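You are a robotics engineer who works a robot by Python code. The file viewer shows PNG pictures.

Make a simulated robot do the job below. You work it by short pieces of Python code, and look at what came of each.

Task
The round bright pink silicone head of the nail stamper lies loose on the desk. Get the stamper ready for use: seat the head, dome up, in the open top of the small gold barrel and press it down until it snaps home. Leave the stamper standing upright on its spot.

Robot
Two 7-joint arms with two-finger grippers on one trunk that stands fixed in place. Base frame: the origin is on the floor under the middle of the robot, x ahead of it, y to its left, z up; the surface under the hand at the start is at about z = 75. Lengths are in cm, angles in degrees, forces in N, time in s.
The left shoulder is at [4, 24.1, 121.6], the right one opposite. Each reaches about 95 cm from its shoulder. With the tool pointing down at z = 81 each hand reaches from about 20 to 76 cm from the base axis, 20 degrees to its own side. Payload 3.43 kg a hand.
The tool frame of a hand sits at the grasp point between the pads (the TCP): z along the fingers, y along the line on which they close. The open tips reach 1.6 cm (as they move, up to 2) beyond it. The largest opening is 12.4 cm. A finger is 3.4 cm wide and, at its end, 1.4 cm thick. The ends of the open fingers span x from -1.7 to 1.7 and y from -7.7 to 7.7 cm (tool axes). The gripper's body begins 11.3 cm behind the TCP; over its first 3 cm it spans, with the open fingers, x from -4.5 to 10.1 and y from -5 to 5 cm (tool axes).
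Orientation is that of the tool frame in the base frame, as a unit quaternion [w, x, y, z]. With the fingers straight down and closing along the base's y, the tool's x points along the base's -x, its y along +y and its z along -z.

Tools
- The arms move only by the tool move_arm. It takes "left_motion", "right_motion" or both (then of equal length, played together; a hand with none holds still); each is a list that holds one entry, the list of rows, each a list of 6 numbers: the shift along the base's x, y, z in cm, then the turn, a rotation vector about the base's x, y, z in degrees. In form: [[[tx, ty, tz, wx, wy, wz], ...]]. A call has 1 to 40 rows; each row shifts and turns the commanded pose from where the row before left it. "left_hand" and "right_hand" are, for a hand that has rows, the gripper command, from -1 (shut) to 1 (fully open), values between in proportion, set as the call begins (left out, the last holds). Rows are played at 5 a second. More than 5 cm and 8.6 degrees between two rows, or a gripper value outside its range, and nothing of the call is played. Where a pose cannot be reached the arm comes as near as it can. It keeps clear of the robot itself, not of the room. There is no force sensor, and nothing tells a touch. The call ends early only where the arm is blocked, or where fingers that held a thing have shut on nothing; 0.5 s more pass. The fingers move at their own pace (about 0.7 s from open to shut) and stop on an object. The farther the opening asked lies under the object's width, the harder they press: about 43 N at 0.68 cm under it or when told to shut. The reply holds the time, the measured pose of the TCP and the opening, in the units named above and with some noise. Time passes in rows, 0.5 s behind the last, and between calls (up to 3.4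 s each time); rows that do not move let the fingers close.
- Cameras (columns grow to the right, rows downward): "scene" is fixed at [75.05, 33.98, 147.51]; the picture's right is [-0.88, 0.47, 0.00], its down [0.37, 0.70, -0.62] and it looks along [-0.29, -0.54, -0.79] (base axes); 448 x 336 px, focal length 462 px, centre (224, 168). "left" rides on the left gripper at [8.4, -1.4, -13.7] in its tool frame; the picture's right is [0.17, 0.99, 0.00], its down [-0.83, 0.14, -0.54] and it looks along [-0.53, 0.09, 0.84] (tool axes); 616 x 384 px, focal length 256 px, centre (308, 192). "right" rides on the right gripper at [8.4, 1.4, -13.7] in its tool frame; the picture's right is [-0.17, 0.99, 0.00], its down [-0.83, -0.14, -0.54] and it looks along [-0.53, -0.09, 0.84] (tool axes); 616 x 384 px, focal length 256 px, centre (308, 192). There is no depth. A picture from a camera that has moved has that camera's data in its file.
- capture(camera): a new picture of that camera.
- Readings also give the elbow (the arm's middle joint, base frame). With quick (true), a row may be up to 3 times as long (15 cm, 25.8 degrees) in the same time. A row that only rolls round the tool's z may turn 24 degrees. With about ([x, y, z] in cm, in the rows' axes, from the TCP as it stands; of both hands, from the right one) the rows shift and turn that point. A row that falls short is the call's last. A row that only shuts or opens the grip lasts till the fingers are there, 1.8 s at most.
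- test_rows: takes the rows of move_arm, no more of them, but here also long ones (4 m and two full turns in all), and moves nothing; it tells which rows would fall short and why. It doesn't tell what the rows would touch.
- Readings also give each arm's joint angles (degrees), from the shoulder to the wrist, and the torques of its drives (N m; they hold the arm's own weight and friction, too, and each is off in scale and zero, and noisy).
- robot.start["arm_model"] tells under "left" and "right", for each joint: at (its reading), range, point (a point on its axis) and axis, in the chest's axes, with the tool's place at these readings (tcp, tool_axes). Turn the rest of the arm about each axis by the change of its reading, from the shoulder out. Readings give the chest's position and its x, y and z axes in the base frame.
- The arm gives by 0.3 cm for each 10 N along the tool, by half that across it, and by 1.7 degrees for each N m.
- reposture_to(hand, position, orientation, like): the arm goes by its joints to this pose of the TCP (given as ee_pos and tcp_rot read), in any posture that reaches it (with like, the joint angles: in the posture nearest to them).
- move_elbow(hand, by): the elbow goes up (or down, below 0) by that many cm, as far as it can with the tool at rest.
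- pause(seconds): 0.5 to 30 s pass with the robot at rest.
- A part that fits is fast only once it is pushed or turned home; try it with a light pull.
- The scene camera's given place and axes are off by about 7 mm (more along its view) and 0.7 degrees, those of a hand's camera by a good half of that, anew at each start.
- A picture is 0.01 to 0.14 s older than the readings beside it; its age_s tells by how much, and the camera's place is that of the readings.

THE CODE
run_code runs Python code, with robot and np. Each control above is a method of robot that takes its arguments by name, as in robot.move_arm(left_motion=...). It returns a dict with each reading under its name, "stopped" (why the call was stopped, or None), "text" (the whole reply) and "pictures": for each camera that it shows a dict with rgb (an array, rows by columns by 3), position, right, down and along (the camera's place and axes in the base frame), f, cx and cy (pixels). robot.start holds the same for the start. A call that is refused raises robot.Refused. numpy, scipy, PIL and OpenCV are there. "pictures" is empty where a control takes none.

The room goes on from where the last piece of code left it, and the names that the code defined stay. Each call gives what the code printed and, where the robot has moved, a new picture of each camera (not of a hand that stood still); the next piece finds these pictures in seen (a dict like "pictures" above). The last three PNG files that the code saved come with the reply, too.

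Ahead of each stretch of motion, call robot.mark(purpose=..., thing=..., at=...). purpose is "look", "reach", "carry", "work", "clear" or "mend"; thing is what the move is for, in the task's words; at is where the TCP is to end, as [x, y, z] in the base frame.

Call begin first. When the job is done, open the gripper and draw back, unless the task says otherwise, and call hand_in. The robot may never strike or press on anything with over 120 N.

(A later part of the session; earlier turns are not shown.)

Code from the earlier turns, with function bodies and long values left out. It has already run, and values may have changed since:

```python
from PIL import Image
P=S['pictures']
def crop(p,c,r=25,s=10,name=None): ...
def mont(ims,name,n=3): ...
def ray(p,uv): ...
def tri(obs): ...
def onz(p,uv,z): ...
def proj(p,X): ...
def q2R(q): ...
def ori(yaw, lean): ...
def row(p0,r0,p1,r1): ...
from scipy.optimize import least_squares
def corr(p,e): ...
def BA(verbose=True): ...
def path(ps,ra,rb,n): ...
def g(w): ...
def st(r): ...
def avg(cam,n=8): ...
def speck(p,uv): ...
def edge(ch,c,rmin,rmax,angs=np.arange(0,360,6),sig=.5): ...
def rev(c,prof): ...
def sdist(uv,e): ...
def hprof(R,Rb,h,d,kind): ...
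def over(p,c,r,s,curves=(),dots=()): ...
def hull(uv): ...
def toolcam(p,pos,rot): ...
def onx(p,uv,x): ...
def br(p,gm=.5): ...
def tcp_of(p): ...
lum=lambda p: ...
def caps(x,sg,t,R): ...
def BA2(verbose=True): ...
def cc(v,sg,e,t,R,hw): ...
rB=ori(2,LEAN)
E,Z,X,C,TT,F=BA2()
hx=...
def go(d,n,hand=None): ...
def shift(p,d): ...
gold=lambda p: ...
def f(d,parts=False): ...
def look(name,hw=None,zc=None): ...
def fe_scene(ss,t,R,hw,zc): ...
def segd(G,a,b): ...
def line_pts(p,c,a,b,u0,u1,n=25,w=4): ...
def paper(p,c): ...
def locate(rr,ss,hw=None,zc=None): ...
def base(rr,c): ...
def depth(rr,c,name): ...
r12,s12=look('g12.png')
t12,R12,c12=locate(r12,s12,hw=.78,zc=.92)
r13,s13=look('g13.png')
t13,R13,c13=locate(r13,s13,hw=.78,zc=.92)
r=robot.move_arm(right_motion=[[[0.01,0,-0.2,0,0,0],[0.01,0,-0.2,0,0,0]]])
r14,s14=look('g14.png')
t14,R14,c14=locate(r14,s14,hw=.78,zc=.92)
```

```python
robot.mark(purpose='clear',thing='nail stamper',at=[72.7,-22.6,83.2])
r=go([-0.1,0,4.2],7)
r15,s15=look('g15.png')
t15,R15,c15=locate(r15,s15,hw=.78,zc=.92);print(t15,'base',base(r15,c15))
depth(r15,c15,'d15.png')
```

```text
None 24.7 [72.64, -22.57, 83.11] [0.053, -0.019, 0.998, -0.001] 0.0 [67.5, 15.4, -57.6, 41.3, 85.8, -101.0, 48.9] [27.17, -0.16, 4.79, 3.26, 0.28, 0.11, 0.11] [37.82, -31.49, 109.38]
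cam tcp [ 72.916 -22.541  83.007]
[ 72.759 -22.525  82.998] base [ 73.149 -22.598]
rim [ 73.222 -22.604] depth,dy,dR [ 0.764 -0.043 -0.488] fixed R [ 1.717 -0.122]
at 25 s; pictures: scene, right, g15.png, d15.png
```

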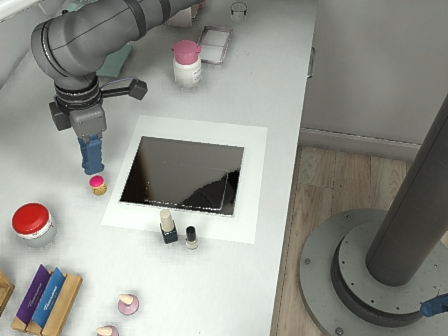

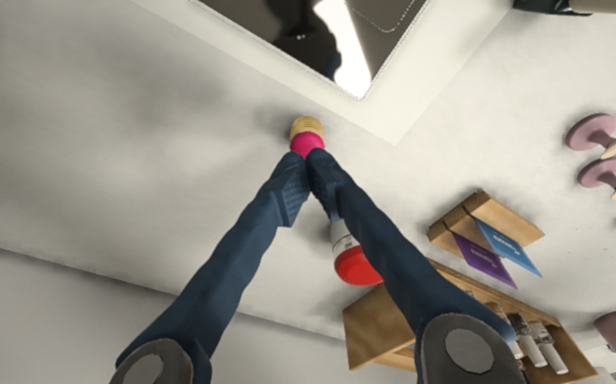

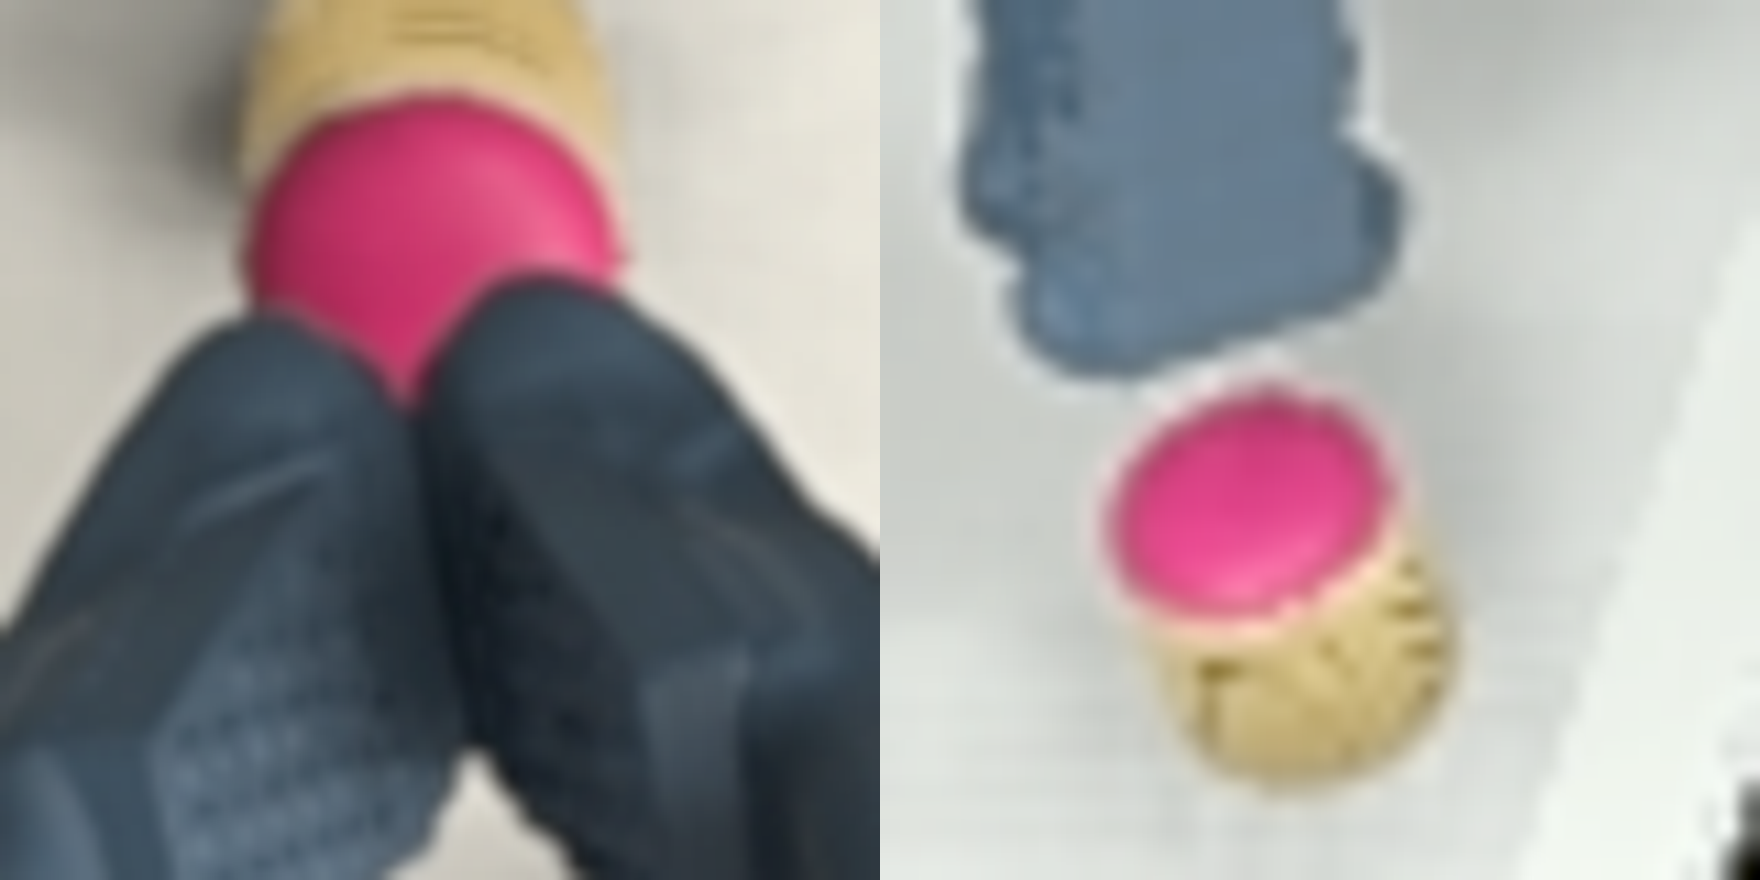

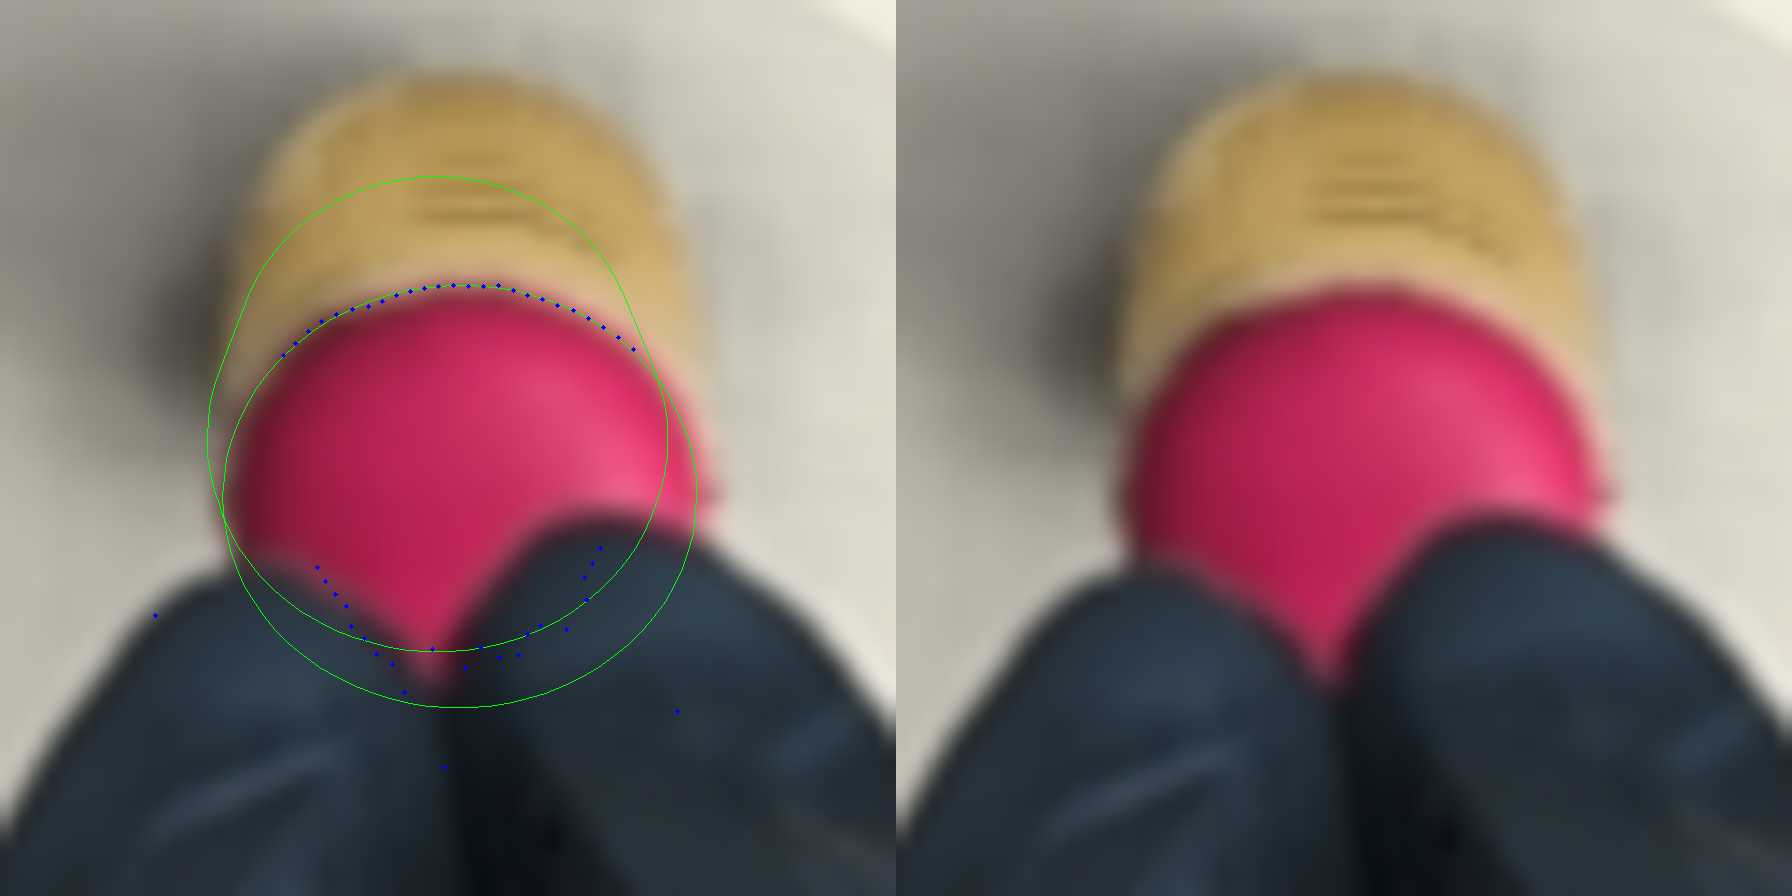

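```python
robot.mark(purpose='clear',thing='nail stamper',at=[55,-22.6,89])
rows=path([[72.75,-22.55,83.05],[64,-22.6,85.5],[55,-22.6,89]],rB,rB,10)
r=robot.move_arm(right_motion=[rows],right_hand=1);st(r)
r16=avg('right',10);s16=avg('scene',8)
c16=corr(r16,E[2])
uv=proj(c16,[73.2,-22.6,X['B'][2]])[0]
er=edge(r16['rgb'][...,1],uv,5,16,np.arange(-160,-20,6));ed=edge(r16['rgb'][...,1],uv,5,16,np.arange(25,158,6))
bxy=least_squares(lambda x:sdist(proj(c16,rev([x[0],x[1],X['B'][2]],[(1.32,0)])),er),[73.2,-22.6],loss='soft_l1',f_scale=.3).x
top=lambda x:rev([bxy[0],bxy[1]+x[1],X['B'][2]-x[0]],hprof(1.31,*hx[3:6],0)[1:])
x=least_squares(lambda x:sdist(proj(c16,top(x)),ed),[.8,0],loss='soft_l1',f_scale=.3).x
print('rim',bxy,'depth,dy',x)
mont([over(r16,uv-[0,5],24,16,[proj(c16,rev([bxy[0],bxy[1],X['B'][2]],[(1.32,0)])),hull(proj(c16,top(x)))],[er,ed]),crop(r16,uv-[0,5],24,16)],'f.png',2)
mont([Image.fromarray(q['rgb']).resize((896,672),Image.BICUBIC) for q in (P['scene'],s16)],'f2.png',2)
```

```text
None 27.2 [55.12, -22.48, 89.17] [0.052, -0.02, 0.998, 0.001] 12.34 [59.9, 42.0, -61.5, 101.3, 105.7, -119.6, 89.5] [21.27, 2.33, 8.04, 1.72, 0.29, -0.07, 0.23] [29.86, -46.52, 108.17]
rim [ 73.246 -22.489] depth,dy [1.109 0.029]
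at 27 s; pictures: scene, right, f.png, f2.png
```

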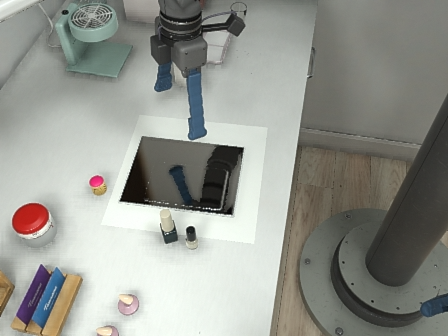

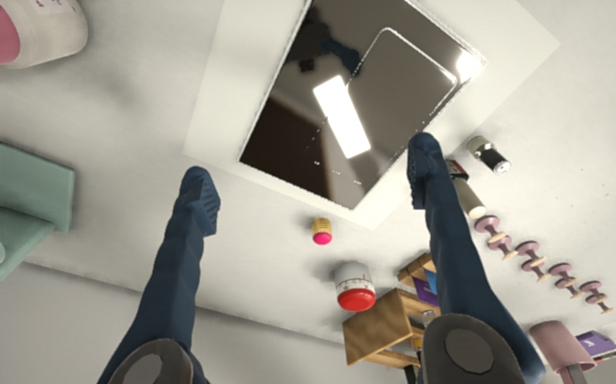

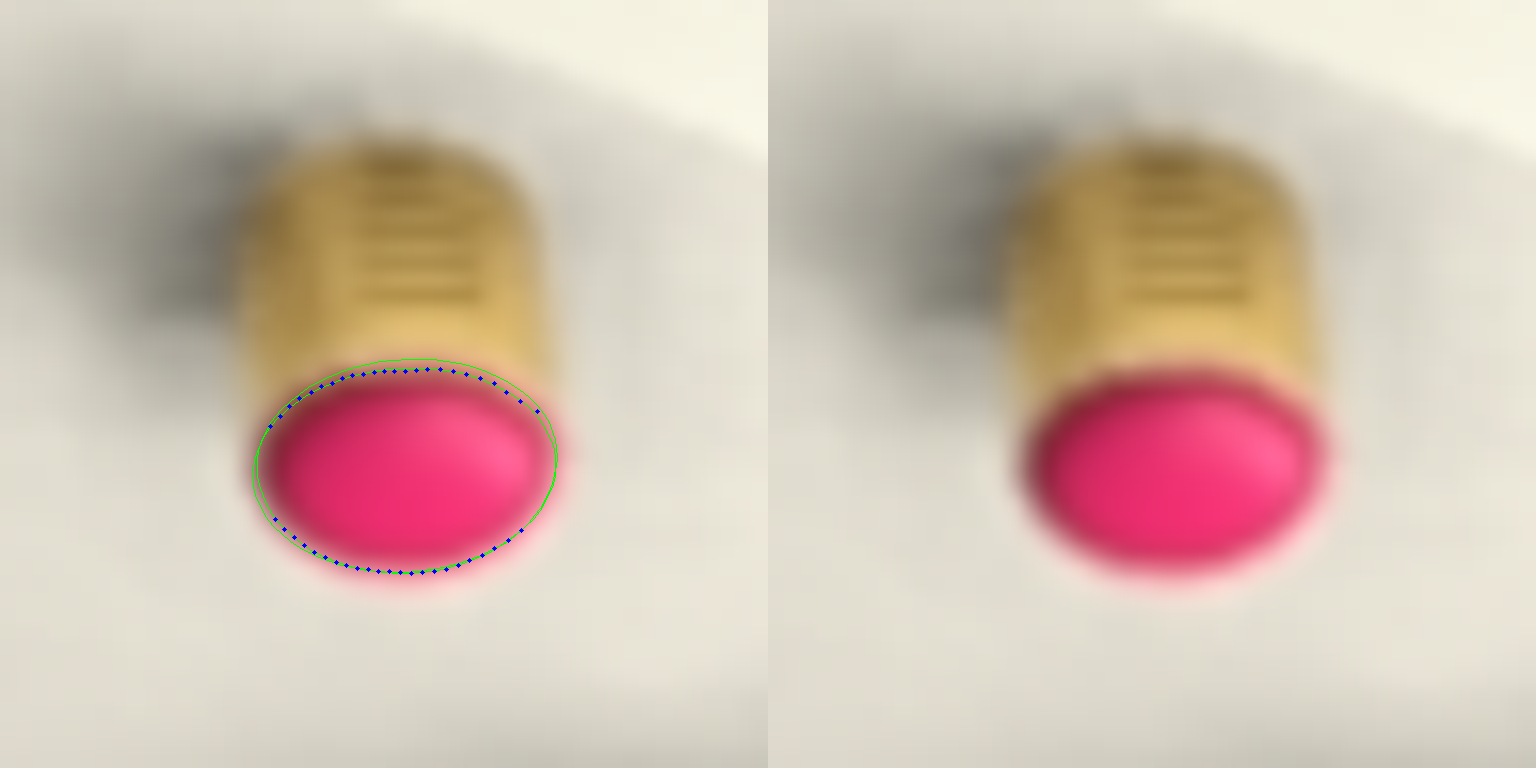

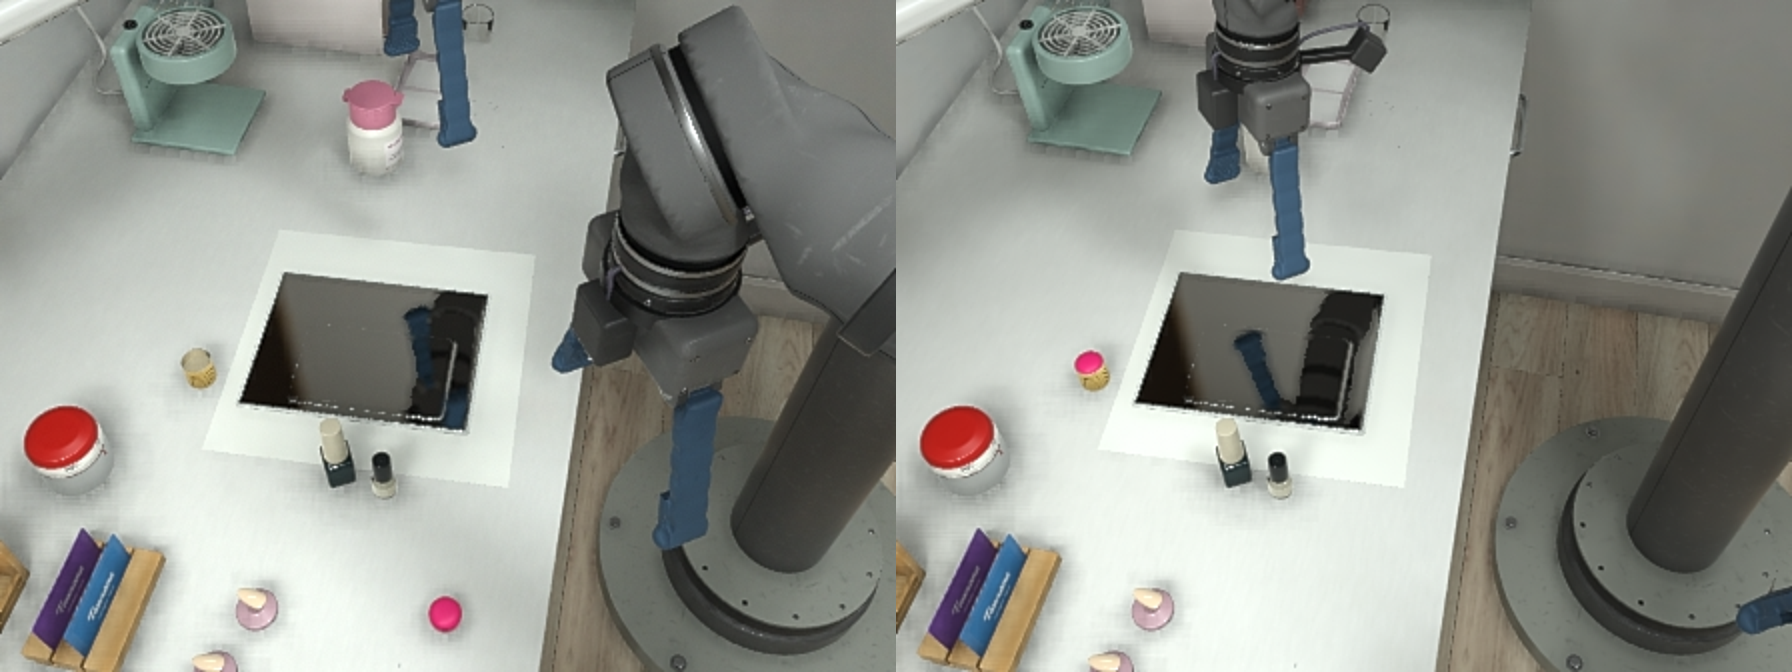

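Request:
hand_in()

```text
Handed in.
```

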